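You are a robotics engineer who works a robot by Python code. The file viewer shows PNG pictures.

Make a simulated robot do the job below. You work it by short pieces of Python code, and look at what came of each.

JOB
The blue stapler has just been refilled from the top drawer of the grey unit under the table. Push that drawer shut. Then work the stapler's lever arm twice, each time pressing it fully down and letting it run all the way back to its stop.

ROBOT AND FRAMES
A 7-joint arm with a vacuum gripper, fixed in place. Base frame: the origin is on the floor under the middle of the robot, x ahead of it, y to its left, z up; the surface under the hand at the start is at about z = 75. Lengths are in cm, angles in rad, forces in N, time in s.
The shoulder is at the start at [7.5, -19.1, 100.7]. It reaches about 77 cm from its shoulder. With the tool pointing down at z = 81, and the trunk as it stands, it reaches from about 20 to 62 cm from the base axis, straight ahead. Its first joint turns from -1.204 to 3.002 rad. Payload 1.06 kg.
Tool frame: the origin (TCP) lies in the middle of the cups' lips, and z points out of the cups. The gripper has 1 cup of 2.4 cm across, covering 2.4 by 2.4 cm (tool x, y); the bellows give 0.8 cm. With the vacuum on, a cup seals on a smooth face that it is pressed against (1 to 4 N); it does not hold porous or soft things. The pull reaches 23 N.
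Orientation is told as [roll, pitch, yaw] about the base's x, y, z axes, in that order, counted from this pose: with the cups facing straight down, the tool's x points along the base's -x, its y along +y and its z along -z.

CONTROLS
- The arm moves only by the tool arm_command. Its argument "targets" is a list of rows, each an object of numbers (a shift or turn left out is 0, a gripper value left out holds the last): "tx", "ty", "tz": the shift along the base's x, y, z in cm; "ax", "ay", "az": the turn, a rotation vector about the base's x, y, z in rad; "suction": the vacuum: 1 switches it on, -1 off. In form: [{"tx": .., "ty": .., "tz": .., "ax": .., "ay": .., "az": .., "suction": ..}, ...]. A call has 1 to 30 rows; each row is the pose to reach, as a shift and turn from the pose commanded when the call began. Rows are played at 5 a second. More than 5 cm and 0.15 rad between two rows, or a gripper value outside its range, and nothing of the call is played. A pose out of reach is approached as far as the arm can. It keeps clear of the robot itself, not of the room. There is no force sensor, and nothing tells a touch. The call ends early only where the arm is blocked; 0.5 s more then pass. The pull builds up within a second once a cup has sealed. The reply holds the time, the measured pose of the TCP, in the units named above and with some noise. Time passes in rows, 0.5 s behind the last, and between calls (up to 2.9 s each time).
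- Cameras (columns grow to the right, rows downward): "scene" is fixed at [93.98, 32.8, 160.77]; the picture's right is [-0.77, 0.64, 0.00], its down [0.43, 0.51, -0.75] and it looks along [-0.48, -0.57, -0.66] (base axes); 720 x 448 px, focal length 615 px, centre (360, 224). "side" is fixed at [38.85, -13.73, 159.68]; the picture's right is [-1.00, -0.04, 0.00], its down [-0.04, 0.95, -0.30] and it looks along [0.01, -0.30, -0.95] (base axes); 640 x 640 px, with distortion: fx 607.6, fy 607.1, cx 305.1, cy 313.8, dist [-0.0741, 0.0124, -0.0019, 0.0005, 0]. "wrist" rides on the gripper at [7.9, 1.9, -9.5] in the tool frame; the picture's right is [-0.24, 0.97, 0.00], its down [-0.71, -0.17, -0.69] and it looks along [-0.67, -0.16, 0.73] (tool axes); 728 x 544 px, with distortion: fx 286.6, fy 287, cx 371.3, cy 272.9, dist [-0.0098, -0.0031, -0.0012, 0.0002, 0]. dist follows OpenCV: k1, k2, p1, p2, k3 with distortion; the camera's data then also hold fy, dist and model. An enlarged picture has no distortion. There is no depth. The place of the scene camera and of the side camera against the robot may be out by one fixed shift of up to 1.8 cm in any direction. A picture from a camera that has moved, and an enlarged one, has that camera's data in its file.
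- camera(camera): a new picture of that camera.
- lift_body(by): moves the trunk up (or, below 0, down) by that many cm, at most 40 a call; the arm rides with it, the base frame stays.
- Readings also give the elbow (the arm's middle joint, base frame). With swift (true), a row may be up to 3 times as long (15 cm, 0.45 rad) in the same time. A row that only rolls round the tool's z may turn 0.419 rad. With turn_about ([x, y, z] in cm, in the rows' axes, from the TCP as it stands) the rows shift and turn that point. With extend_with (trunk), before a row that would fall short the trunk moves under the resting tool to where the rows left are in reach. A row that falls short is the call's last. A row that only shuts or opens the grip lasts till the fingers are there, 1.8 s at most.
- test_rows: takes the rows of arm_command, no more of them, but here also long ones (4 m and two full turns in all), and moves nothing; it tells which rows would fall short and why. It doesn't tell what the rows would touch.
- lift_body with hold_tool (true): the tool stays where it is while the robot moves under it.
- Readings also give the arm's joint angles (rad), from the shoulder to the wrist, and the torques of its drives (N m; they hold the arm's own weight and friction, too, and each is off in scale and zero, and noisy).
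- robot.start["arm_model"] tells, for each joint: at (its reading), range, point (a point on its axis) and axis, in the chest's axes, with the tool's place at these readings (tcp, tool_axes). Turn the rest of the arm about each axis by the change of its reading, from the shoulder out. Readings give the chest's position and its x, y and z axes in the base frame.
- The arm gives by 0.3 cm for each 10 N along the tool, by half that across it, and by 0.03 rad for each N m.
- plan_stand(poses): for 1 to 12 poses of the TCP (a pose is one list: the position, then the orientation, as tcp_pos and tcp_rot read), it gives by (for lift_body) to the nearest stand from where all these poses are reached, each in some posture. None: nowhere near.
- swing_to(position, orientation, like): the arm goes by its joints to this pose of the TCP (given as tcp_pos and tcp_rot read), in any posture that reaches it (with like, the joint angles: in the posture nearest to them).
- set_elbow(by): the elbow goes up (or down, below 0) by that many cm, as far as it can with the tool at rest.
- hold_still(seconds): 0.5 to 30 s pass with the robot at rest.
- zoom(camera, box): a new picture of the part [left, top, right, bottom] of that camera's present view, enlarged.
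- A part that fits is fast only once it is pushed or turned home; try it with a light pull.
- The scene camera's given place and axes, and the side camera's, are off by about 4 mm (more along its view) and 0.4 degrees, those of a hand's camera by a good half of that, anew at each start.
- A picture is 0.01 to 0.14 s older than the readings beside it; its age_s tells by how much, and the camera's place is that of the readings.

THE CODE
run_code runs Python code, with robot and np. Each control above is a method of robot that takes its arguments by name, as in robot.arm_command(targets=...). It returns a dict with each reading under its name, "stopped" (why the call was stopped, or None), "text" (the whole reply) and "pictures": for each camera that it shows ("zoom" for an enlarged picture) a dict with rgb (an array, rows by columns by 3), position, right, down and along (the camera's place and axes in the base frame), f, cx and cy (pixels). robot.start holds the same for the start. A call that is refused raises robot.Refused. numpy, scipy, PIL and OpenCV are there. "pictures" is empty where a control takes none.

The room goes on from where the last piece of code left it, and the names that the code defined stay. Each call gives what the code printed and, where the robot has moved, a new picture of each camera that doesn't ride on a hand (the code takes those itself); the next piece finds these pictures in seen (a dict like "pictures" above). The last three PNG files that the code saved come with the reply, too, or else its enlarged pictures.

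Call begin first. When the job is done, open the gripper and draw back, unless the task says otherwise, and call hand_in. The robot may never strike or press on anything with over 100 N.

Request:
begin()

```text
The code runs in /workdir/runs/start0.
clock: 0.0
tcp_pos: [37.76, -40.37, 109.53]
tcp_rot: [-0.001, -0.001, -0.001]
joint angles: [0.487, 2.084, 0.62, 1.738, 2.203, -1.923, 0.473]
joint torques: [7.07, 6.08, 4.22, -1.9, -0.78, -0.04, 0.05]
elbow: [11.2, -44.76, 116.61]
trunk travel left (down, up): [-30.0, 19.2]
chest position: [5.74, 0.03, 101.78]
chest axes: [[0.8396, -0.0003, -0.5432], [0.0004, 1.0, 0.0], [0.5432, -0.0002, 0.8396]]
at 0 s; pictures: scene, side
```

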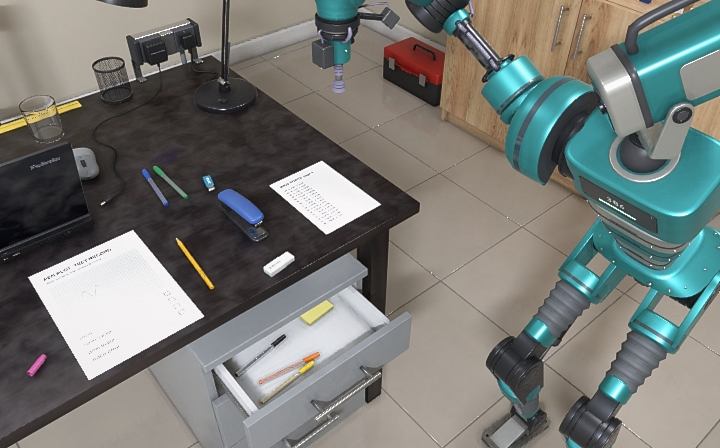

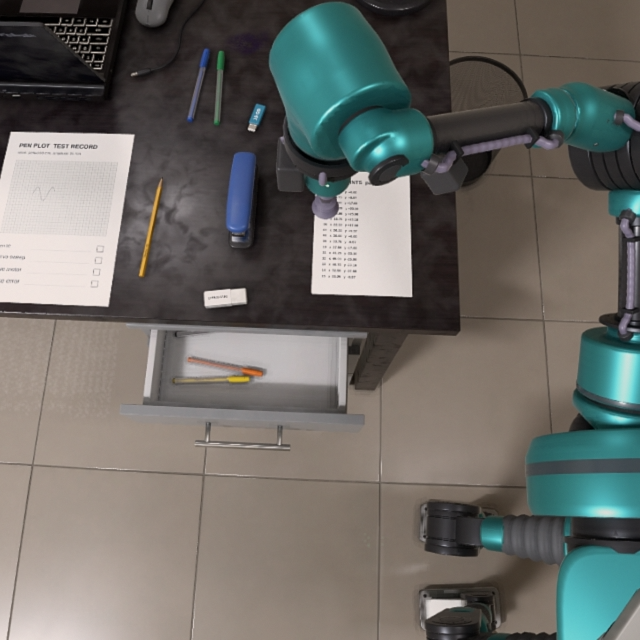

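```python
import json
for k,v in robot.start.items():
    if k!='pictures': print(k, v)
for k,v in robot.start['pictures'].items():
    print(k, {a:b for a,b in v.items() if a!='rgb'})
from PIL import Image
r=robot.zoom(camera='scene', box=[190,160,310,260]); Image.fromarray(r['pictures']['zoom']['rgb']).save('a.png')
print({a:b for a,b in r['pictures']['zoom'].items() if a!='rgb'})
r=robot.zoom(camera='side', box=[180,140,300,260]); Image.fromarray(r['pictures']['zoom']['rgb']).save('b.png')
r=robot.camera(camera='wrist'); Image.fromarray(r['pictures']['wrist']['rgb']).save('c.png')
print({a:b for a,b in r['pictures']['wrist'].items() if a!='rgb'})
```

```text
stopped None
text clock: 0.0
tcp_pos: [37.76, -40.37, 109.53]
tcp_rot: [-0.001, -0.001, -0.001]
joint angles: [0.487, 2.084, 0.62, 1.738, 2.203, -1.923, 0.473]
joint torques: [7.07, 6.08, 4.22, -1.9, -0.78, -0.04, 0.05]
elbow: [11.2, -44.76, 116.61]
trunk travel left (down, up): [-30.0, 19.2]
chest position: [5.74, 0.03, 101.78]
chest axes: [[0.8396, -0.0003, -0.5432], [0.0004, 1.0, 0.0], [0.5432, -0.0002, 0.8396]]
clock 0.0
tcp_pos [37.76, -40.37, 109.53]
tcp_rot [-0.001, -0.001, -0.001]
joint angles [0.487, 2.084, 0.62, 1.738, 2.203, -1.923, 0.473]
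joint torques [7.07, 6.08, 4.22, -1.9, -0.78, -0.04, 0.05]
elbow [11.2, -44.76, 116.61]
trunk travel left (down, up) [-30.0, 19.2]
chest position [5.74, 0.03, 101.78]
chest axes [[0.8396, -0.0003, -0.5432], [0.0004, 1.0, 0.0], [0.5432, -0.0002, 0.8396]]
arm_model {'at': [0.4873, 2.0841, 0.61924, 1.73887, 2.20278, -1.92283, 0.47333], 'range': [[-1.15192, 2.96706], [-0.40143, 2.56563], [-2.56563, 2.56563], [0.03491, 2.51327], [-2.86234, 2.86234], [-2.00713, 2.00713], [-3.00197, 3.00197]], 'point': [[2.0, -12.44, 0.0], [2.0, -19.14, 0.0], [-0.08, -27.02, 3.93], [-3.55, -44.6, 15.47], [0.62, -43.12, 23.72], [12.62, -40.33, 39.27], [15.61, -40.34, 34.65]], 'axis': [[0.0, -1.0, 0.0], [-0.8836, 0.0, -0.4682], [-0.2299, -0.8711, 0.4339], [-0.845, 0.3999, 0.355], [0.5145, 0.4268, 0.7438], [0.3814, -0.8907, 0.2473], [0.5435, -0.0003, -0.8394]], 'slides': [False, False, False, False, False, False, False], 'tcp': [22.57, -40.34, 23.91], 'tool_axes': [[-0.8394, 0.0015, -0.5435], [0.0014, 1.0, 0.0006], [0.5435, -0.0003, -0.8394]]}
scene {'position': array([ 93.98,  32.8 , 160.77]), 'right': array([-0.767 ,  0.6417,  0.    ]), 'down': array([ 0.4256,  0.5087, -0.7484]), 'along': array([-0.4802, -0.574 , -0.6633]), 'f': 615.4, 'cx': 360.0, 'cy': 224.0, 'age_s': 0.059}
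wrist {'position': array([ 29.87, -38.38, 119.14]), 'right': array([ 2.349e-01,  9.720e-01, -5.000e-04]), 'down': array([ 0.7089, -0.171 ,  0.6842]), 'along': array([ 0.6649, -0.1611, -0.7293]), 'f': 286.6, 'cx': 371.3, 'cy': 272.9, 'fy': 287.0, 'dist': array([-0.0098, -0.0031, -0.0012,  0.0002,  0.    ]), 'model': 'radial', 'age_s': 0.025}
side {'position': array([ 38.85, -13.73, 159.68]), 'right': array([-0.9992, -0.0409,  0.    ]), 'down': array([-0.0391,  0.9541, -0.297 ]), 'along': array([ 0.0122, -0.2968, -0.9549]), 'f': 607.6, 'cx': 305.1, 'cy': 313.8, 'fy': 607.1, 'dist': array([-0.0741,  0.0124, -0.0019,  0.0005,  0.    ]), 'model': 'radial', 'age_s': 0.091}
{'position': array([ 93.98,  32.8 , 160.77]), 'right': array([-0.767 ,  0.6417,  0.    ]), 'down': array([ 0.4256,  0.5087, -0.7484]), 'along': array([-0.4802, -0.574 , -0.6633]), 'f': 2757.1, 'cx': 852.8, 'cy': 286.7, 'age_s': 0.059}
{'position': array([ 29.87, -38.38, 119.14]), 'right': array([ 2.349e-01,  9.720e-01, -5.000e-04]), 'down': array([ 0.7089, -0.171 ,  0.6842]), 'along': array([ 0.6649, -0.1611, -0.7293]), 'f': 286.6, 'cx': 371.3, 'cy': 272.9, 'fy': 287.0, 'dist': array([-0.0098, -0.0031, -0.0012,  0.0002,  0.    ]), 'model': 'radial', 'age_s': 0.025}
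at 0 s; pictures: a.png, b.png, c.png
```

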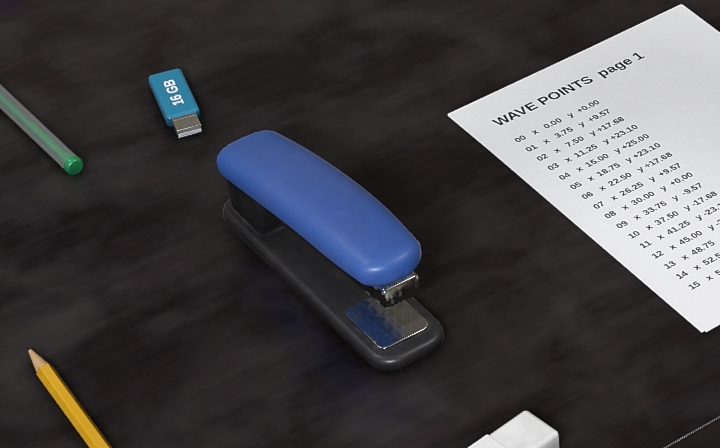

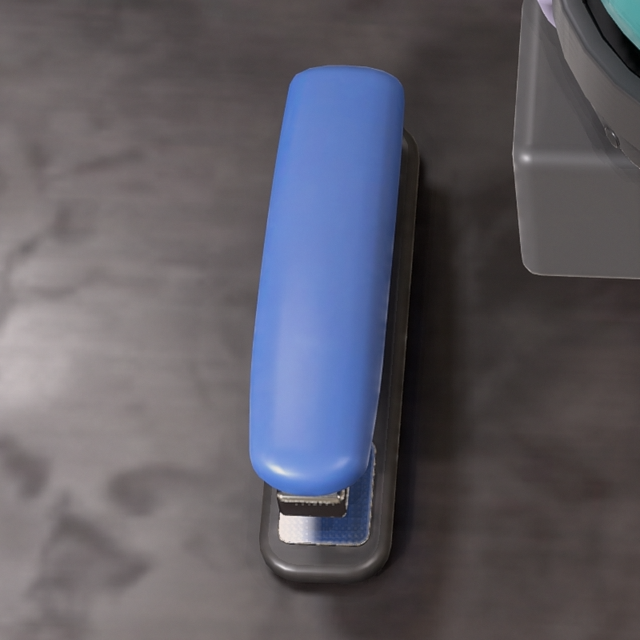

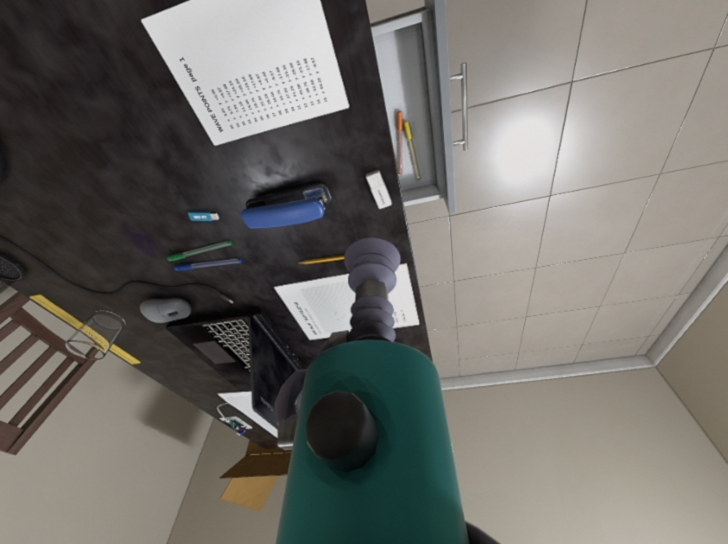

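```python
import cv2
def ray(p,u,v):
    f=p['f']; fy=p.get('fy',f)
    if 'dist' in p and p['dist'] is not None:
        K=np.array([[f,0,p['cx']],[0,fy,p['cy']],[0,0,1]])
        x,y=cv2.undistortPoints(np.array([[[u,v]]],float),K,np.array(p['dist'],float))[0,0]
    else:
        x=(u-p['cx'])/f; y=(v-p['cy'])/fy
    d=np.array(p['right'])*x+np.array(p['down'])*y+np.array(p['along'])
    return np.array(p['position'],float), d/np.linalg.norm(d)
def proj(p,P):
    P=np.array(P,float)-p['position']
    c=np.array([P@p['right'],P@p['down'],P@p['along']])
    f=p['f']; fy=p.get('fy',f)
    K=np.array([[f,0,p['cx']],[0,fy,p['cy']],[0,0,1]])
    d=np.array(p['dist'],float) if 'dist' in p else np.zeros(5)
    return cv2.projectPoints(c[None],np.zeros(3),np.zeros(3),K,d)[0][0,0]
def tri(*obs):
    A=np.zeros((3,3));b=np.zeros(3);rs=[]
    for p,u,v in obs:
        o,d=ray(p,u,v);M=np.eye(3)-np.outer(d,d);A+=M;b+=M@o;rs.append((o,M))
    X=np.linalg.solve(A,b)
    return X.round(2),[round(float(np.linalg.norm(M@(X-o))),2) for o,M in rs]
def onpl(p,u,v,ax,val):
    o,d=ray(p,u,v); return (o+d*(val-o[ax])/d[ax]).round(2)
def Z(cam,box,name=None):
    p=robot.zoom(camera=cam,box=box)['pictures']['zoom']
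    if name: Image.fromarray(p['rgb']).save(name)
    return p
def C(cam,name=None):
    p=robot.camera(camera=cam)['pictures'][cam]
    if name: Image.fromarray(p['rgb']).save(name)
    return p
S0=robot.start['pictures']
z1=Z('scene',[180,240,430,448],'a.png')
z2=Z('side',[100,250,400,550],'b.png')
z3=Z('scene',[270,0,430,110],'c.png')
print(proj(S0['scene'],robot.start['tcp_pos']),proj(S0['side'],robot.start['tcp_pos']),proj(S0['wrist'],robot.start['tcp_pos']))
print(proj(z3,robot.start['tcp_pos']))
```

```text
[337.09847124  87.74950781] [328.79615542 199.92126687] [369.5652854  258.25353144]
[307.42297392 357.35710321]
at 0 s; pictures: a.png, b.png, c.png
```

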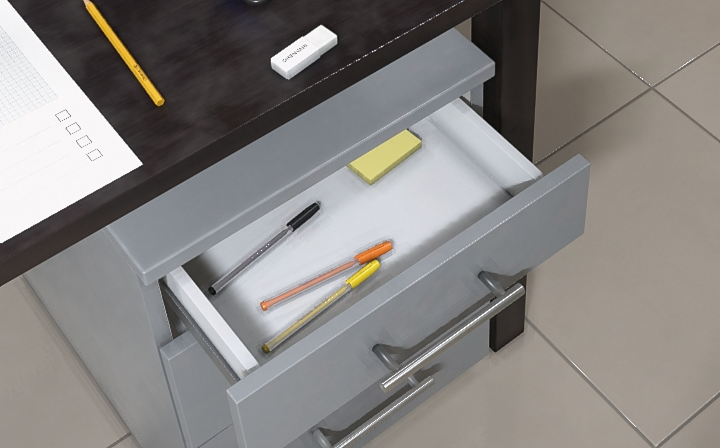

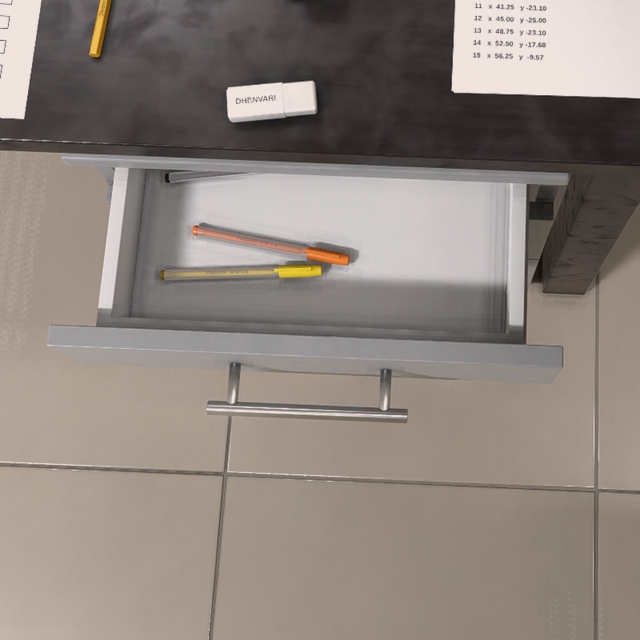

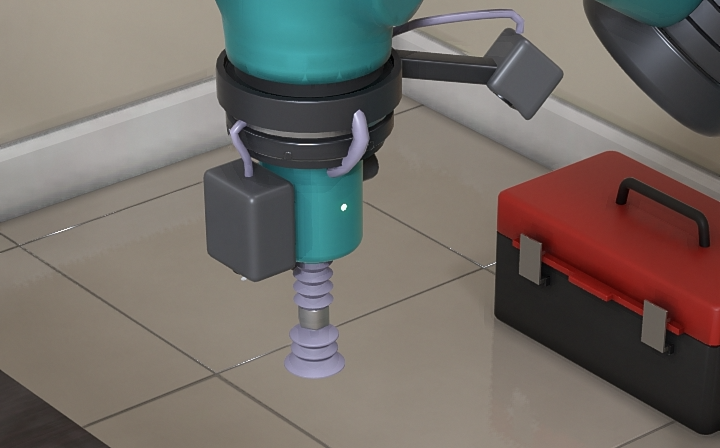

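```python
W0=S0['wrist']
print('front top L',tri((z1,237,401),(z2,47,344)))
print('front top R',tri((z1,590,163),(z2,563,366)))
print('handle L',tri((z1,385,387),(z2,207,407)))
print('handle R',tri((z1,522,289),(z2,408,415)))
print('unit top L',tri((z1,143,275),(z2,62,163)))
print('unit top R',tri((z1,495,63),(z2,569,180)))
print('table corner',tri((S0['scene'],420,203),(S0['side'],460,331)))
print('paper corner',tri((S0['scene'],381,205),(S0['side'],412,297),(W0,321,0)))
print('paper corner',tri((S0['scene'],326,235),(S0['side'],311,294)), tri((S0['scene'],326,235),(S0['side'],311,294),(W0,349,108)))
print('paper2 corner',tri((S0['scene'],204,316),(S0['side'],109,306)))
z4=Z('side',[270,140,390,260],'a.png')
print(proj(z4,robot.start['tcp_pos']))
z5=Z('wrist',[220,140,420,290],'b.png')
print(proj(z5,robot.start['tcp_pos']))
```

```text
front top L (array([ 71.02, -26.78,  57.1 ]), [0.16, 0.16])
front top R (array([ 29.44, -26.68,  56.94]), [0.07, 0.07])
handle L (array([ 58.65, -22.73,  51.32]), [0.03, 0.03])
handle R (array([ 41.82, -22.82,  50.95]), [0.06, 0.06])
unit top L (array([ 71.2 , -41.48,  59.45]), [0.41, 0.41])
unit top R (array([ 29.42, -41.43,  59.73]), [0.14, 0.14])
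table corner (array([ 17.32, -38.37,  74.93]), [0.01, 0.01])
paper corner (array([ 26.11, -42.71,  76.73]), [0.95, 1.51, 2.2])
paper corner (array([ 39.27, -43.32,  74.83]), [0.14, 0.14]) (array([ 39.24, -43.61,  74.56]), [0.07, 0.31, 0.28])
paper2 corner (array([ 69.21, -40.34,  74.68]), [0.22, 0.22])
[312.93377623 321.0353971 ]
[544.04030196 427.72992473]
at 0 s; pictures: a.png, b.png
```

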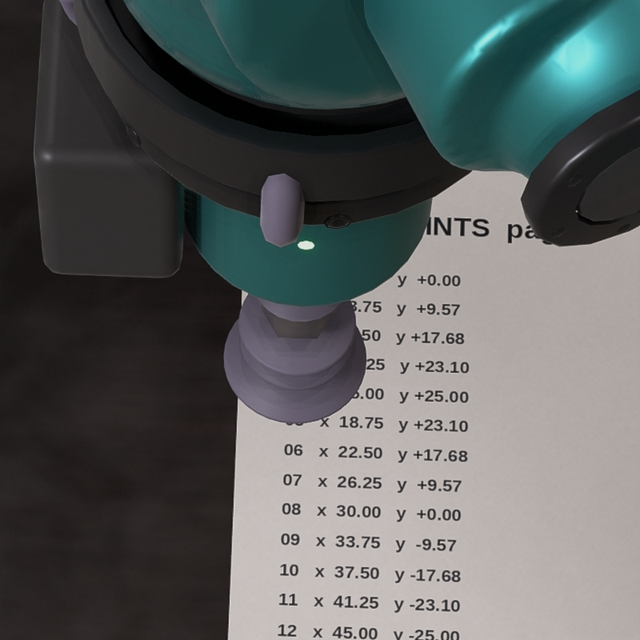

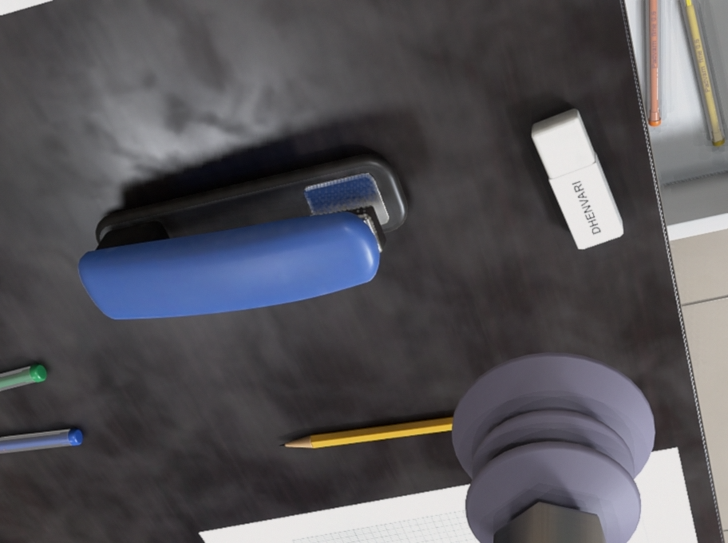

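```python
from scipy.spatial.transform import Rotation as Rot
X,e=tri((z3,315,364),(z4,295,358)); print(X,e, X-np.array(robot.start['tcp_pos']))
R0=np.diag([-1.,1,-1])
def rpy2R(r): return Rot.from_euler('xyz',r).as_matrix()@R0
def R2rpy(R): return Rot.from_matrix(R@R0.T).as_euler('xyz')
AM=robot.start['arm_model']
def fk(q,cp,ca):
    # returns joint points, tcp, R in the base frame
    Rm=np.eye(3);t=np.zeros(3);pts=[]
    for i in range(7):
        p=np.array(AM['point'][i]);a=np.array(AM['axis'][i]);a=a/np.linalg.norm(a)
        pts.append(Rm@p+t)
        Ri=Rot.from_rotvec(a*(q[i]-AM['at'][i])).as_matrix()
        t=t+Rm@(p-Ri@p);Rm=Rm@Ri
    tcp=Rm@np.array(AM['tcp'])+t; Rt=Rm@np.array(AM['tool_axes']).T
    Cc=np.array(ca).T
    return np.array([Cc@p+cp for p in pts]),Cc@tcp+cp,Cc@Rt
s=robot.start
pts,t,R=fk(s['joint angles'],np.array(s['chest position']),s['chest axes']); print(pts.round(1),t.round(2),R.round(3))
def Rz_dir(z,xhint):
    z=np.array(z,float);z/=np.linalg.norm(z);x=np.array(xhint,float);x-=z*(x@z);x/=np.linalg.norm(x)
    return np.column_stack([x,np.cross(z,x),z])
for xh in ([-1,0,0],[0,0,1],[1,0,0],[0,0,-1]):
  for tilt in (0,0.3,0.6):
    R=Rz_dir([0,-np.cos(tilt),-np.sin(tilt)],xh)
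    r=robot.plan_stand(poses=[[37,y,53]+list(R2rpy(R)) for y in (-22,-32,-42)])
    print(xh,tilt,R2rpy(R).round(2),r['text'])
```

```text
[ 38.04 -39.55 109.68] [0.02, 0.02] [0.28 0.82 0.15]
[[  7.4 -12.4 100.7]
 [  7.4 -19.1 100.7]
 [  7.8 -27.  105.1]
 [ 11.1 -44.6 116.7]
 [ 19.1 -43.1 121.4]
 [ 37.6 -40.3 127.9]
 [ 37.7 -40.3 122.4]] [ 37.67 -40.32 109.61] [[-1.     0.002  0.001]
 [ 0.002  1.     0.   ]
 [-0.001  0.    -1.   ]]
[-1, 0, 0] 0 [-1.57  0.    0.  ] by: -10.0
[-1, 0, 0] 0.3 [-1.27  0.    0.  ] by: -10.0
[-1, 0, 0] 0.6 [-0.97  0.    0.  ] by: -10.0
solution.py:74: UserWarning: Gimbal lock detected. Setting third angle to zero since it is not possible to uniquely determine all angles.
[0, 0, 1] 0 [-1.57  1.57  0.  ] by: -10.0
[0, 0, 1] 0.3 [0.   1.27 1.57] by: -10.0
[0, 0, 1] 0.6 [0.   0.97 1.57] by: -10.0
[1, 0, 0] 0 [1.57 0.   3.14] by: -10.0
[1, 0, 0] 0.3 [1.27 0.   3.14] by: -10.0
[1, 0, 0] 0.6 [0.97 0.   3.14] by: -10.0
[0, 0, -1] 0 [-1.57 -1.57  0.  ] by: -10.0
[0, 0, -1] 0.3 [ 0.   -1.27 -1.57] by: -10.0
[0, 0, -1] 0.6 [ 0.   -0.97 -1.57] by: -10.0
at 0 s; pictures: scene, side
```

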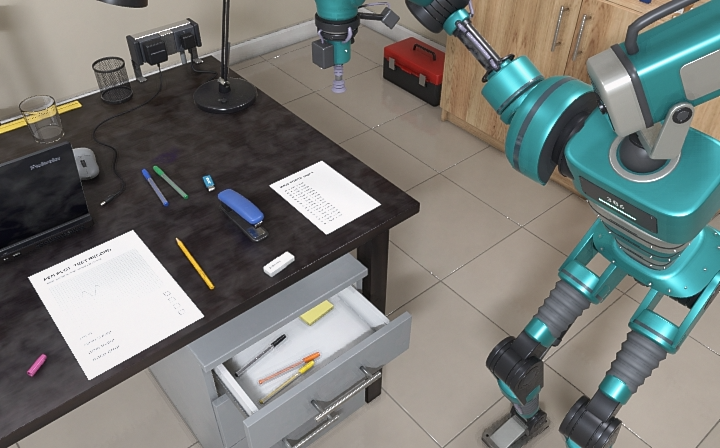

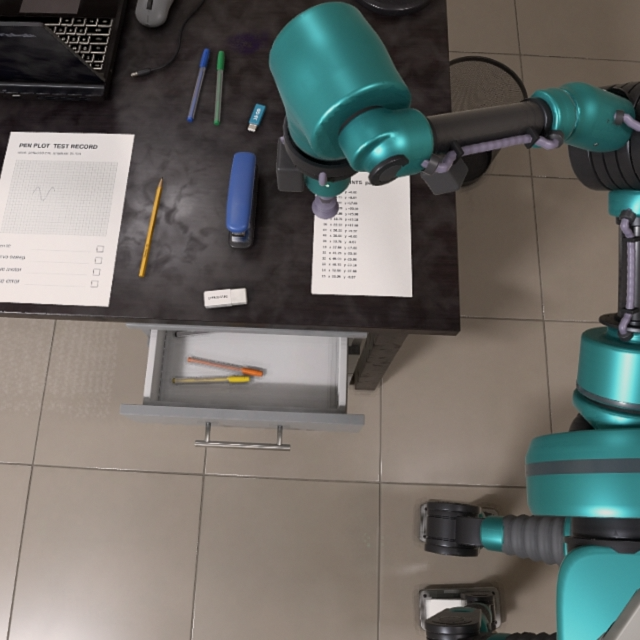

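```python
import warnings; warnings.filterwarnings('ignore')
st={'last':robot.start}
def upd(r,show=True):
    st['last']=r
    if show:
        print('t',r['clock'],'pos',r['tcp_pos'],'rot',r['tcp_rot'],'stopped',r['stopped'])
        print('  q',r['joint angles'],'tau',r['joint torques'],'elbow',r['elbow'],'chest',r['chest position'])
    return r
def rows_to(dp,rv=(0,0,0),step=3.0,astep=0.1,n=None):
    dp=np.array(dp,float);rv=np.array(rv,float)
    if n is None: n=max(1,int(np.ceil(max(np.linalg.norm(dp)/step,np.linalg.norm(rv)/astep))))
    return [dict(zip(('tx','ty','tz','ax','ay','az'),map(float,np.r_[dp,rv]*(i+1)/n))) for i in range(n)]
rows=rows_to([4,22,0])
print(robot.test_rows(targets=rows)['text'])
r=upd(robot.arm_command(targets=rows))
print(r['text'])
cal=[]
p1=C('scene');p2=C('side')
def zoomat(cam,P,h,name=None):
    p=S0[cam];u,v=proj(p,P)
    H,W=p['rgb'].shape[:2];w=h*W/H
    l=int(np.clip(u-w,0,W-2*w));t=int(np.clip(v-h,0,H-2*h))
    return Z(cam,[l,t,int(l+2*w),int(t+2*h)],name)
za=zoomat('scene',r['tcp_pos'],40,'a.png');zb=zoomat('side',r['tcp_pos'],55,'b.png');w1=C('wrist','c.png')
print(proj(za,r['tcp_pos']),proj(zb,r['tcp_pos']))
```

```text
every row is in reach
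t 2.1 pos [41.79, -18.37, 109.64] rot [-0.003, -0.001, -0.001] stopped None
  q [0.108, 2.45, 1.093, 1.819, 2.412, -1.695, 0.974] tau [10.19, 1.78, 3.7, -2.59, -0.89, 0.04, 0.09] elbow [19.71, -36.61, 122.64] chest [5.77, 0.12, 101.89]
clock: 2.1
tcp_pos: [41.79, -18.37, 109.64]
tcp_rot: [-0.003, -0.001, -0.001]
joint angles: [0.108, 2.45, 1.093, 1.819, 2.412, -1.695, 0.974]
joint torques: [10.19, 1.78, 3.7, -2.59, -0.89, 0.04, 0.09]
elbow: [19.71, -36.61, 122.64]
joints allow a turn about the tool's z of: [2.094, -4.189]
trunk travel left (down, up): [-30.0, 19.2]
chest position: [5.77, 0.12, 101.89]
chest axes: [[0.84, 0.0001, -0.5426], [0.0, 1.0, 0.0002], [0.5426, -0.0002, 0.84]]
[366.23192446 226.81989599] [323.00715536 320.58577719]
at 2 s; pictures: scene, side, a.png, b.png, c.png
```

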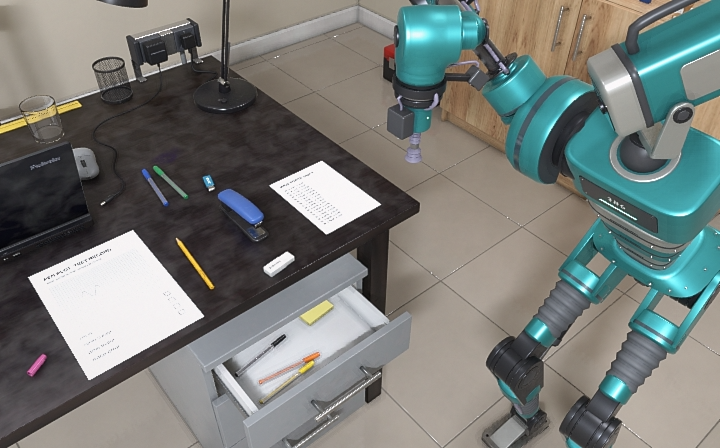

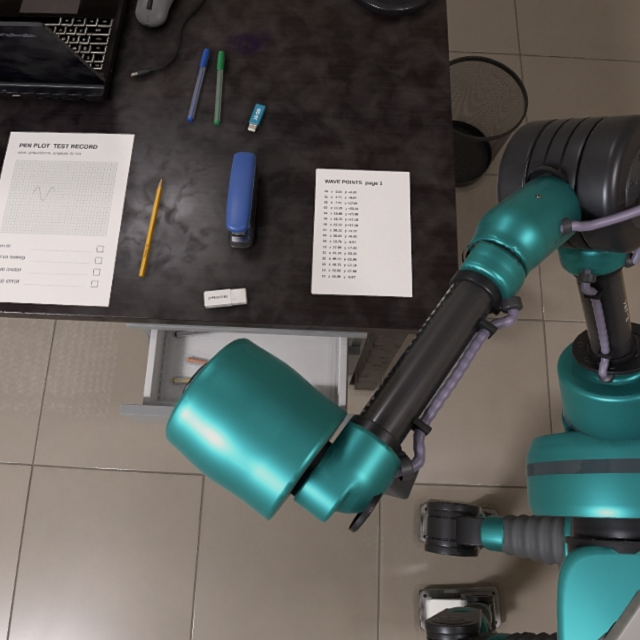

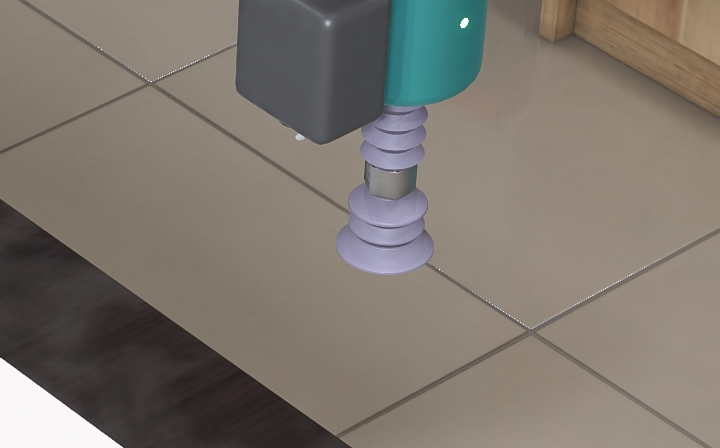

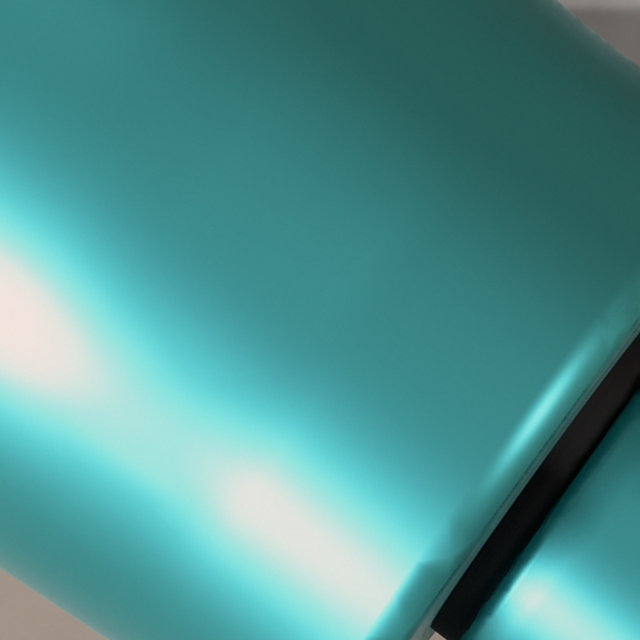

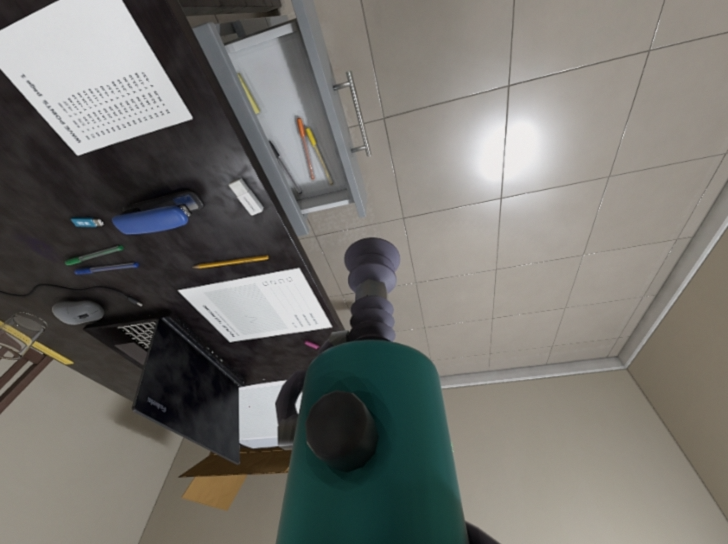

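```python
r=upd(robot.lift_body(by=-10)); print(r['text'])
from scipy.optimize import least_squares
RNG=np.array(AM['range'])
def chest(r=None):
    r=r or st['last']; return np.array(r['chest position']),np.array(r['chest axes'])
def ik(P,R,q0,ch=None,w=0.01,elbow=None):
    cp,ca=ch or chest()
    def f(q):
        pts,t,Rt=fk(q,cp,ca)
        e=np.r_[t-P,30*Rot.from_matrix(Rt@R.T).as_rotvec(),w*(q-q0)]
        if elbow is not None: e=np.r_[e,0.02*(pts[3]-elbow)]
        return e
    s=least_squares(f,np.clip(q0,RNG[:,0]+.021,RNG[:,1]-.021),bounds=(RNG[:,0]+.02,RNG[:,1]-.02))
    return s.x,np.linalg.norm(s.fun[:6])
rng=np.random.default_rng(0)
for xh in ([0,0,1],[-1,0,1]):
  R=Rz_dir([0,-np.cos(.2),-np.sin(.2)],xh)
  for y in (-22,-43):
    print('---',xh,y);out=[]
    for k in range(25):
        q,e=ik(np.array([36,y,53.]),R,rng.uniform(RNG[:,0],RNG[:,1]))
        if e<0.1: out.append((fk(q,*chest())[0][3].round(0),q.round(2)))
    for el,q in sorted(out,key=lambda a:a[0][1]): print(el,q)
```

```text
t 3.9 pos [41.83, -18.3, 99.64] rot [-0.001, -0.001, -0.001] stopped None
  q [0.372, 2.498, 0.906, 1.885, 2.517, -1.592, 0.904] tau [8.44, 1.57, 3.08, -2.96, -0.95, 0.03, 0.05] elbow [18.73, -35.32, 114.92] chest [7.72, -0.01, 92.35]
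clock: 3.9
tcp_pos: [41.83, -18.3, 99.64]
tcp_rot: [-0.001, -0.001, -0.001]
joint angles: [0.372, 2.498, 0.906, 1.885, 2.517, -1.592, 0.904]
joint torques: [8.44, 1.57, 3.08, -2.96, -0.95, 0.03, 0.05]
elbow: [18.73, -35.32, 114.92]
trunk travel left (down, up): [-20.0, 29.2]
chest position: [7.72, -0.01, 92.35]
chest axes: [[0.7842, 0.0, -0.6205], [0.0, 1.0, 0.0], [0.6205, 0.0, 0.7842]]
--- [0, 0, 1] -22
[ 38. -20.  81.] [ 1.97  0.09 -2.55  1.77  1.5  -1.99  0.4 ]
[ 38. -20.  81.] [ 1.97  0.09 -2.55  1.77  1.5  -1.99  0.4 ]
[ 10. -16.  61.] [ 0.6  -0.06 -0.41  1.77  1.64  1.99  1.49]
[ 11. -16.  61.] [ 0.64 -0.07 -0.48  1.31 -1.3  -1.99 -1.19]
[ 11. -16.  61.] [ 0.64 -0.07 -0.48  1.31 -1.3  -1.99 -1.19]
[ 11. -16.  61.] [ 0.64 -0.07 -0.48  1.31 -1.3  -1.99 -1.19]
[  9. -15.  61.] [ 0.57 -0.12 -0.36  1.77  1.59  1.92  1.48]
[ 9. -8. 63.] [ 0.56 -0.38 -0.04  1.3  -1.74 -1.64 -1.21]
[ 9. -8. 63.] [ 0.56 -0.38 -0.04  1.3  -1.74 -1.64 -1.21]
[ 8. -8. 63.] [ 0.51 -0.38 -0.13  1.76  1.37  1.63  1.51]
--- [0, 0, 1] -43
[ 29. -39.  80.] [ 1.81  0.8  -2.12  1.53 -2.59  1.99  2.73]
[ 29. -39.  81.] [ 1.87  0.8  -2.49  1.81  0.74 -1.99  0.04]
[ 29. -39.  80.] [ 1.81  0.8  -2.12  1.53 -2.59  1.99  2.73]
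[ 11. -37.  66.] [ 0.64  0.65 -0.37  1.81  2.4   1.99  1.72]
[ 11. -37.  66.] [ 0.64  0.65 -0.37  1.81  2.4   1.99  1.72]
[ 12. -36.  66.] [ 0.69  0.66 -0.74  1.53 -0.55 -1.99 -0.96]
[ 34. -35.  84.] [-1.08  2.55  0.33  1.84  0.98 -1.8   0.22]
[ 34. -35.  84.] [-1.08  2.55  0.33  1.84  0.98 -1.8   0.22]
[ 34. -35.  84.] [-1.08  2.55  0.33  1.84  0.98 -1.8   0.22]
[ 34. -35.  83.] [-1.13  2.55  0.59  1.47 -2.25  1.79  2.93]
[  9. -20.  61.] [ 0.56  0.02  0.14  1.42 -1.38 -1.38 -1.34]
[  9. -14.  61.] [ 0.59 -0.21  0.43  1.88  1.7   1.14  1.32]
[ 10. -12.  62.] [ 0.62 -0.29  0.51  1.88  1.64  1.05  1.31]
[ 13. -10.  63.] [ 0.74 -0.38  0.73  1.43 -1.92 -0.91 -1.31]
[ 36. -10.  80.] [ 1.93 -0.38  2.37  1.46 -0.94  0.73  2.96]
[ 13. -10.  63.] [ 0.74 -0.38  0.73  1.43 -1.92 -0.91 -1.31]
[ 36. -10.  80.] [ 1.93 -0.38  2.37  1.46 -0.94  0.73  2.96]
[12. -9. 63.] [ 0.68 -0.38  0.61  1.88  1.57  0.94  1.31]
[12. -9. 63.] [ 0.68 -0.38  0.61  1.88  1.57  0.94  1.31]
--- [-1, 0, 1] -22
[ 38. -20.  81.] [ 1.97  0.09 -2.55  1.77  1.5  -1.99  1.19]
[ 11. -16.  61.] [ 0.64 -0.07 -0.48  1.31 -1.3  -1.99 -0.39]
[ 11. -16.  61.] [ 0.64 -0.07 -0.48  1.31 -1.3  -1.99 -0.39]
[ 10. -16.  61.] [ 0.6  -0.07 -0.4   1.77  1.63  1.98  2.28]
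[ 11. -16.  61.] [ 0.64 -0.07 -0.48  1.31 -1.3  -1.99 -0.39]
[ 10. -16.  61.] [ 0.6  -0.06 -0.41  1.77  1.64  1.99  2.28]
[ 11. -16.  61.] [ 0.64 -0.07 -0.48  1.31 -1.3  -1.99 -0.39]
[ 11. -16.  61.] [ 0.64 -0.07 -0.48  1.31 -1.3  -1.99 -0.39]
[ 11. -16.  61.] [ 0.64 -0.07 -0.48  1.31 -1.3  -1.98 -0.39]
[ 10. -14.  61.] [ 0.61 -0.13 -0.39  1.31 -1.39 -1.92 -0.41]
[  8. -12.  62.] [ 0.55 -0.21 -0.28  1.77  1.51  1.82  2.28]
[ 9. -8. 63.] [ 0.56 -0.38 -0.04  1.3  -1.74 -1.64 -0.41]
[ 8. -8. 63.] [ 0.51 -0.38 -0.13  1.76  1.37  1.63  2.31]
[ 8. -8. 63.] [ 0.51 -0.38 -0.13  1.76  1.37  1.63  2.31]
[ 9. -8. 63.] [ 0.56 -0.38 -0.04  1.3  -1.74 -1.64 -0.41]
[ 9. -8. 63.] [ 0.56 -0.38 -0.04  1.3  -1.74 -1.64 -0.41]
--- [-1, 0, 1] -43
[ 29. -39.  81.] [ 1.87  0.8  -2.49  1.81  0.74 -1.99  0.84]
[ 29. -39.  81.] [ 1.87  0.8  -2.49  1.81  0.74 -1.99  0.84]
[ 12. -36.  66.] [ 0.69  0.66 -0.74  1.53 -0.55 -1.99 -0.16]
[ 12. -36.  66.] [ 0.69  0.66 -0.74  1.53 -0.55 -1.99 -0.16]
[ 11. -36.  66.] [ 0.66  0.63 -0.68  1.52 -0.6  -1.96 -0.19]
[ 34. -35.  83.] [-1.13  2.55  0.59  1.47 -2.25  1.79 -2.55]
[ 34. -35.  83.] [-1.13  2.55  0.59  1.47 -2.25  1.79 -2.55]
[ 34. -35.  83.] [ 2.01  0.6  -2.55  1.47 -2.25  1.79 -2.56]
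[ 34. -35.  83.] [ 2.01  0.6  -2.55  1.47 -2.25  1.79 -2.56]
[  9. -32.  63.] [ 0.58  0.46 -0.42  1.47 -0.85 -1.82 -0.34]
[  9. -28.  62.] [ 0.55  0.32 -0.23  1.45 -1.03 -1.69 -0.44]
[  8. -24.  61.] [ 0.54  0.18 -0.06  1.43 -1.19 -1.55 -0.5 ]
[ 13. -10.  63.] [ 0.73 -0.38  0.73  1.43 -1.92 -0.91 -0.51]
[ 36. -10.  80.] [ 1.93 -0.38  2.37  1.46 -0.94  0.73 -2.53]
[ 13. -10.  63.] [ 0.73 -0.38  0.73  1.43 -1.92 -0.91 -0.51]
[ 13. -10.  63.] [ 0.73 -0.38  0.73  1.43 -1.92 -0.91 -0.51]
[ 13. -10.  63.] [ 0.73 -0.38  0.73  1.43 -1.92 -0.91 -0.51]
[ 36. -10.  80.] [ 1.93 -0.38  2.37  1.46 -0.94  0.73 -2.53]
[12. -9. 63.] [ 0.68 -0.38  0.61  1.88  1.57  0.94  2.1 ]
at 4 s; pictures: scene, side
```

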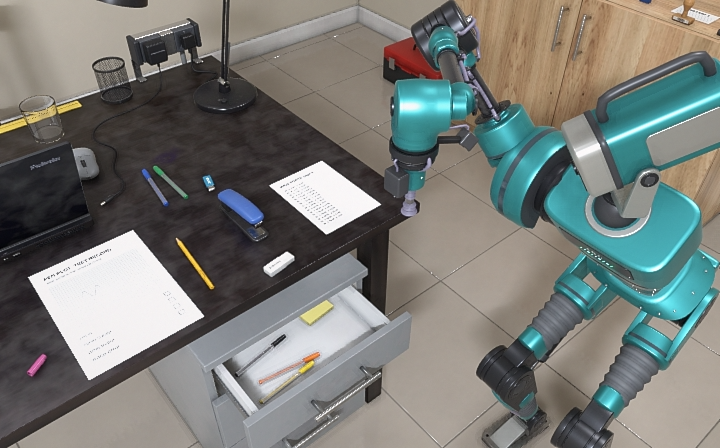

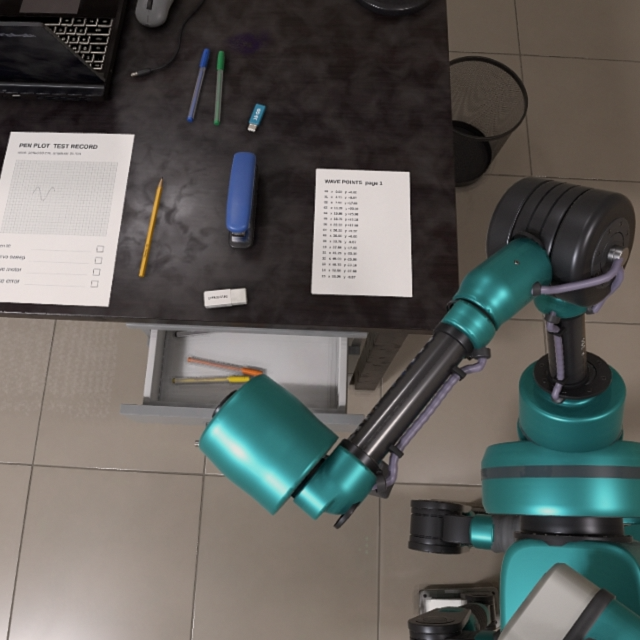

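```python
ch10=chest()
Rp=Rz_dir([0.0,-np.cos(.25),-np.sin(.25)],[-1,0,1.5])
print(R2rpy(Rp))
for name,q0 in (('A',[0.6,-0.15,-0.3,1.31,-1.4,-1.9,-0.6]),('B',[0.57,-0.15,-0.3,1.77,1.55,1.9,2.0])):
    q=np.array(q0)
    for y in (-23,-28,-35,-43):
        q,e=ik(np.array([35,y,53.]),Rp,q); print(name,y,q.round(2),round(e,2),fk(q,*ch10)[0][3:6].round(0).tolist())
r=upd(robot.lift_body(by=20,hold_tool=True))
qc=np.array(r['joint angles'])
for name,q0 in (('A',[1.2,-0.05,-0.3,1.31,-1.4,-1.8,-0.6]),('B',[1.2,-0.05,-0.3,1.77,1.55,1.8,2.0])):
    q,e=ik(np.array([46,-26,96.]),Rp,np.array(q0)); print(name,q.round(2),round(e,2))
    for s in np.linspace(0,1,9):
        pts,t,_=fk(qc+(q-qc)*s,*chest()); print('   ',pts[3].round(0),pts[5].round(0),t.round(0))
```

```text
[-1.14755541  0.92432934  0.34517411]
A -23 [ 0.56 -0.14 -0.34  1.39 -1.4  -1.86 -0.64] 0.0 [[9.0, -14.0, 61.0], [16.0, -11.0, 56.0], [35.0, -5.0, 58.0]]
A -28 [ 0.53 -0.05 -0.28  1.46 -1.34 -1.79 -0.67] 0.0 [[8.0, -17.0, 61.0], [16.0, -14.0, 56.0], [35.0, -10.0, 58.0]]
A -35 [ 0.51  0.07 -0.18  1.51 -1.25 -1.69 -0.71] 0.0 [[7.0, -21.0, 61.0], [15.0, -19.0, 56.0], [35.0, -17.0, 58.0]]
A -43 [ 0.5   0.2  -0.07  1.51 -1.13 -1.57 -0.72] 0.0 [[7.0, -25.0, 61.0], [15.0, -25.0, 57.0], [35.0, -25.0, 58.0]]
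B -23 [ 0.52 -0.13 -0.3   1.85  1.61  1.86  2.06] 0.0 [[7.0, -14.0, 61.0], [16.0, -11.0, 60.0], [35.0, -5.0, 58.0]]
B -28 [ 0.49 -0.05 -0.21  1.92  1.7   1.79  2.04] 0.0 [[7.0, -17.0, 61.0], [16.0, -15.0, 60.0], [35.0, -10.0, 58.0]]
B -35 [ 0.47  0.07 -0.06  1.95  1.86  1.7   2.02] 0.0 [[6.0, -21.0, 61.0], [16.0, -20.0, 60.0], [35.0, -17.0, 58.0]]
B -43 [0.47 0.19 0.11 1.92 2.03 1.58 2.01] 0.0 [[6.0, -25.0, 62.0], [15.0, -26.0, 60.0], [35.0, -25.0, 58.0]]
t 7.5 pos [41.81, -18.36, 99.48] rot [-0.001, 0.001, -0.001] stopped None
  q [-0.14, 2.546, 0.63, 2.171, 2.173, -1.018, 1.009] tau [11.94, 1.21, 3.53, -2.6, -0.7, -0.07, 0.01] elbow [21.56, -34.95, 131.27] chest [3.93, -0.03, 111.49]
A [ 0.96 -0.09 -0.31  1.48 -1.39 -1.99 -1.34] 0.0
    [ 22. -35. 131.] [ 42. -18. 118.] [ 42. -18.  99.]
    [ 16. -42. 127.] [ 42. -30. 122.] [ 48. -32. 105.]
    [ 11. -47. 120.] [ 39. -40. 123.] [ 49. -46. 108.]
    [  9. -49. 111.] [ 37. -47. 118.] [ 45. -57. 105.]
    [  8. -48. 101.] [ 36. -49. 110.] [ 42. -62.  99.]
    [ 11. -43.  92.] [ 37. -46. 102.] [ 41. -61.  92.]
    [ 15. -35.  87.] [ 41. -37.  97.] [ 42. -53.  88.]
    [ 19. -26.  84.] [ 45. -24.  96.] [ 45. -41.  89.]
    [ 23. -16.  86.] [ 46.  -8. 101.] [ 46. -26.  96.]
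B [ 0.91 -0.12 -0.25  1.93  1.54  1.95  1.35] 0.0
    [ 22. -35. 131.] [ 42. -18. 118.] [ 42. -18.  99.]
    [ 16. -42. 127.] [ 41. -29. 120.] [ 48. -21. 105.]
    [ 11. -48. 120.] [ 39. -38. 117.] [ 52. -27. 111.]
    [  8. -49. 110.] [ 37. -43. 112.] [ 53. -35. 115.]
    [  8. -48. 101.] [ 37. -44. 105.] [ 51. -43. 116.]
    [ 10. -43.  92.] [ 39. -40.  98.] [ 49. -47. 112.]
    [ 14. -35.  86.] [ 42. -32.  94.] [ 47. -46. 105.]
    [ 18. -25.  84.] [ 45. -21.  95.] [ 47. -38.  99.]
    [ 22. -15.  85.] [ 46.  -8. 101.] [ 46. -26.  96.]
at 8 s; pictures: scene, side
```

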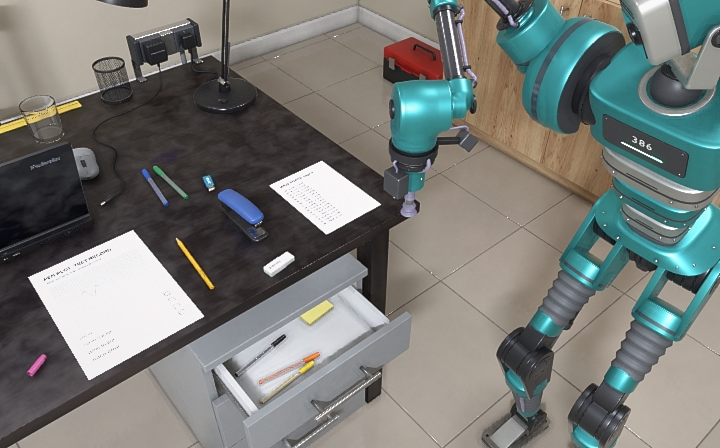

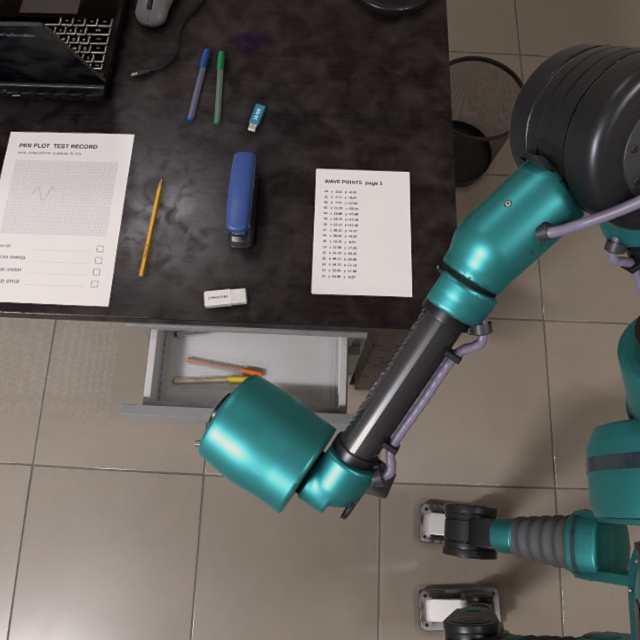

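```python
r=upd(robot.lift_body(by=5))
P=np.array([46,-28,100.])
q,e=ik(P,Rp,np.array([0.91,-0.08,-0.25,1.93,1.54,1.9,1.35])); print(q.round(2),e)
try:
    r=upd(robot.swing_to(position=P.tolist(),orientation=R2rpy(Rp).tolist(),like=q.tolist())); print(r['text'])
except robot.Refused as ex: print('refused',ex)
```

```text
t 8.7 pos [41.72, -18.33, 104.46] rot [0.0, 0.004, -0.002] stopped None
  q [-0.367, 2.539, 0.677, 2.089, 2.135, -1.052, 0.998] tau [12.61, 1.14, 3.93, -2.12, -0.63, -0.07, 0.1] elbow [21.23, -34.52, 135.18] chest [1.6, 0.06, 117.04]
[ 0.81 -0.08 -0.19  1.83  1.63  1.9   1.44] 9.007852695145956e-07
t 14.1 pos [45.97, -28.11, 100.14] rot [-1.145, 0.923, 0.349] stopped None
  q [2.227, 0.302, -2.527, 1.833, 1.454, -1.981, 0.386] tau [15.39, -0.53, 3.11, -1.63, -0.62, -0.49, 0.04] elbow [31.67, -26.6, 124.12] chest [1.65, 0.07, 116.99]
clock: 14.1
tcp_pos: [45.97, -28.11, 100.14]
tcp_rot: [-1.145, 0.923, 0.349]
joint angles: [2.227, 0.302, -2.527, 1.833, 1.454, -1.981, 0.386]
joint torques: [15.39, -0.53, 3.11, -1.63, -0.62, -0.49, 0.04]
elbow: [31.67, -26.6, 124.12]
trunk travel left (down, up): [-45.0, 4.2]
chest position: [1.65, 0.07, 116.99]
chest axes: [[0.9547, 0.0, -0.2977], [0.0, 1.0, 0.0], [0.2977, 0.0, 0.9547]]
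at 14 s; pictures: scene, side
```

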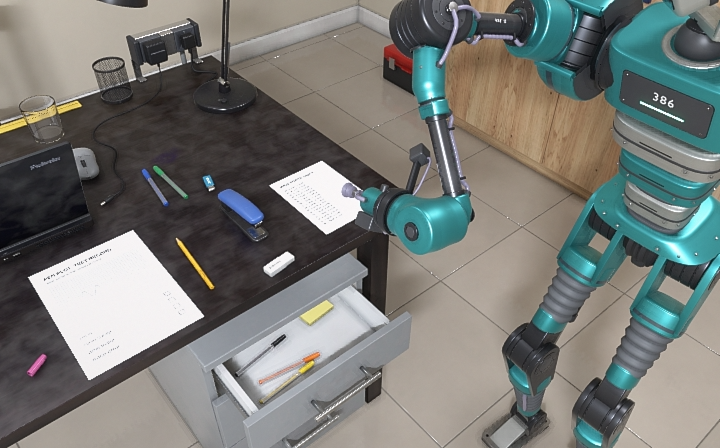

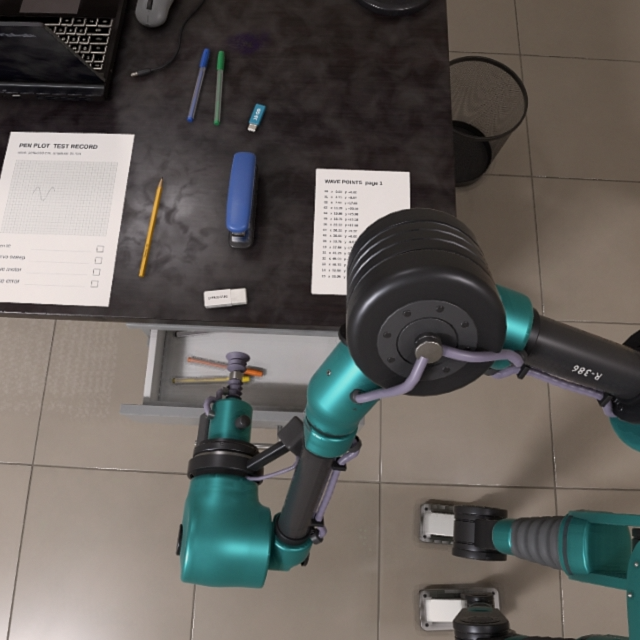

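```python
CH={-10:ch10,0:(np.array(robot.start['chest position']),np.array(robot.start['chest axes'])),15:chest()}
def chat(h):
    hs=[-10,0,10,15]; pos=np.array([[7.72,0,92.35],[5.74,0,101.78],[3.93,0,111.49],[1.62,0,117.0]])
    ang=[np.arcsin(.6205),np.arcsin(.5432),0.41,np.arcsin(.2977)]
    p=np.array([np.interp(h,hs,pos[:,i]) for i in range(3)]);a=np.interp(h,hs,ang)
    return p,np.array([[np.cos(a),0,-np.sin(a)],[0,1,0],[np.sin(a),0,np.cos(a)]])
def dbox(p,lo,hi): return np.linalg.norm(np.maximum(np.maximum(np.array(lo)-p,p-np.array(hi)),0))
def clear(q,ch):
    pts,t,R=fk(q,*ch); T=([17,-120,71],[150,-39.2,75])
    de=dbox(pts[3],*T)
    df=min(dbox(pts[4]+(pts[5]-pts[4])*s,*T) for s in np.linspace(0,1,8))
    du=min(dbox(pts[1]+(pts[3]-pts[1])*s,*T) for s in np.linspace(0,1,8))
    return round(de,1),round(df,1),round(du,1)
qn=np.array(st['last']['joint angles'])
for h in (-5,0,4):
  for x,tilt in ((35,.25),(35,.5),(38,.35)):
    R=Rz_dir([0.0,-np.cos(tilt),-np.sin(tilt)],[-1,0,1.5]); q=qn.copy(); print('h',h,'x',x,'tilt',tilt)
    for y in (-24,-33,-43.5):
        q,e=ik(np.array([x,y,54.]),R,q,chat(h)); print('   ',y,q.round(2),round(e,2),fk(q,*chat(h))[0][3].round(0),clear(q,chat(h)))
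```

```text
h -5 x 35 tilt 0.25
    -24 [ 1.83  0.16 -2.55  1.68  1.35 -1.94  0.94] 0.0 [ 36. -22.  83.] (np.float64(18.7), np.float64(21.7), np.float64(18.7))
    -33 [ 1.81  0.44 -2.55  1.75  1.07 -1.94  0.85] 0.0 [ 33. -31.  83.] (np.float64(11.9), np.float64(12.7), np.float64(11.9))
    -43.5 [ 1.78  0.72 -2.55  1.69  0.77 -1.84  0.68] 0.0 [ 29. -38.  84.] (np.float64(9.3), np.float64(4.0), np.float64(9.3))
h -5 x 35 tilt 0.5
    -24 [ 1.91  0.29 -2.5   1.87  1.23 -1.79  0.99] 0.0 [ 36. -26.  86.] (np.float64(16.8), np.float64(18.6), np.float64(16.8))
    -33 [ 1.91  0.57 -2.55  1.91  0.97 -1.76  0.87] 0.0 [ 33. -34.  86.] (np.float64(12.4), np.float64(10.3), np.float64(12.4))
    -43.5 [ 1.88  0.86 -2.55  1.83  0.7  -1.65  0.66] 0.0 [ 28. -41.  87.] (np.float64(12.3), np.float64(3.1), np.float64(12.3))
h -5 x 38 tilt 0.35
    -24 [ 1.88  0.18 -2.53  1.66  1.31 -1.85  0.86] 0.0 [ 36. -23.  84.] (np.float64(18.8), np.float64(21.0), np.float64(18.8))
    -33 [ 1.87  0.45 -2.55  1.72  1.06 -1.83  0.78] 0.0 [ 34. -31.  85.] (np.float64(13.0), np.float64(12.5), np.float64(13.0))
    -43.5 [ 1.85  0.72 -2.55  1.66  0.79 -1.72  0.61] 0.0 [ 30. -38.  86.] (np.float64(10.7), np.float64(4.3), np.float64(10.7))
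h 0 x 35 tilt 0.25
    -24 [ 1.63  0.11 -2.55  1.4   1.27 -1.89  0.83] 0.0 [ 32. -21.  84.] (np.float64(20.3), np.float64(22.5), np.float64(20.3))
    -33 [ 1.63  0.36 -2.55  1.48  1.05 -1.84  0.77] 0.0 [ 31. -28.  84.] (np.float64(14.5), np.float64(14.4), np.float64(14.5))
    -43.5 [ 1.61  0.59 -2.55  1.43  0.82 -1.71  0.66] 0.0 [ 28. -35.  85.] (np.float64(11.3), np.float64(6.3), np.float64(11.3))
h 0 x 35 tilt 0.5
    -24 [ 1.75  0.22 -2.54  1.64  1.2  -1.7   0.92] 0.0 [ 34. -24.  87.] (np.float64(19.4), np.float64(20.1), np.float64(19.4))
    -33 [ 1.74  0.48 -2.55  1.68  0.97 -1.66  0.83] 0.0 [ 32. -32.  88.] (np.float64(14.9), np.float64(12.1), np.float64(14.9))
    -43.5 [ 1.72  0.73 -2.55  1.61  0.74 -1.53  0.68] 0.0 [ 28. -38.  89.] (np.float64(13.9), np.float64(5.1), np.float64(13.9))
h 0 x 38 tilt 0.35
    -24 [ 1.69  0.12 -2.55  1.39  1.25 -1.78  0.76] 0.0 [ 33. -21.  85.] (np.float64(20.7), np.float64(22.2), np.float64(20.7))
    -33 [ 1.69  0.36 -2.55  1.46  1.05 -1.73  0.71] 0.0 [ 32. -28.  86.] (np.float64(15.4), np.float64(14.2), np.float64(15.4))
    -43.5 [ 1.67  0.59 -2.55  1.41  0.84 -1.6   0.6 ] 0.0 [ 29. -35.  87.] (np.float64(12.5), np.float64(6.6), np.float64(12.5))
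h 4 x 35 tilt 0.25
    -24 [ 1.41  0.05 -2.55  1.11  1.2  -1.82  0.7 ] 0.0 [ 29. -19.  84.] (np.float64(22.2), np.float64(23.7), np.float64(22.2))
    -33 [ 1.43  0.27 -2.55  1.21  1.04 -1.75  0.69] 0.0 [ 29. -26.  85.] (np.float64(16.9), np.float64(16.0), np.float64(16.9))
    -43.5 [ 1.41  0.48 -2.55  1.16  0.87 -1.6   0.61] 0.0 [ 27. -32.  86.] (np.float64(13.2), np.float64(8.4), np.float64(13.2))
h 4 x 35 tilt 0.5
    -24 [ 1.57  0.16 -2.55  1.41  1.18 -1.63  0.84] 0.0 [ 32. -22.  88.] (np.float64(21.3), np.float64(21.3), np.float64(21.3))
    -33 [ 1.57  0.4  -2.55  1.47  0.98 -1.57  0.78] 0.0 [ 30. -29.  89.] (np.float64(16.9), np.float64(13.8), np.float64(16.9))
    -43.5 [ 1.55  0.62 -2.55  1.4   0.79 -1.43  0.67] 0.0 [ 27. -35.  90.] (np.float64(15.2), np.float64(6.8), np.float64(15.2))
h 4 x 38 tilt 0.35
    -24 [ 1.47  0.06 -2.55  1.1   1.21 -1.72  0.65] 0.0 [ 30. -19.  85.] (np.float64(22.6), np.float64(23.4), np.float64(22.6))
    -33 [ 1.49  0.28 -2.55  1.2   1.05 -1.64  0.63] 0.0 [ 30. -26.  86.] (np.float64(17.6), np.float64(15.9), np.float64(17.6))
    -43.5 [ 1.47  0.48 -2.55  1.14  0.89 -1.49  0.55] 0.0 [ 28. -32.  87.] (np.float64(14.2), np.float64(8.7), np.float64(14.2))
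at 14 s; pictures: none, as the robot has not moved
```

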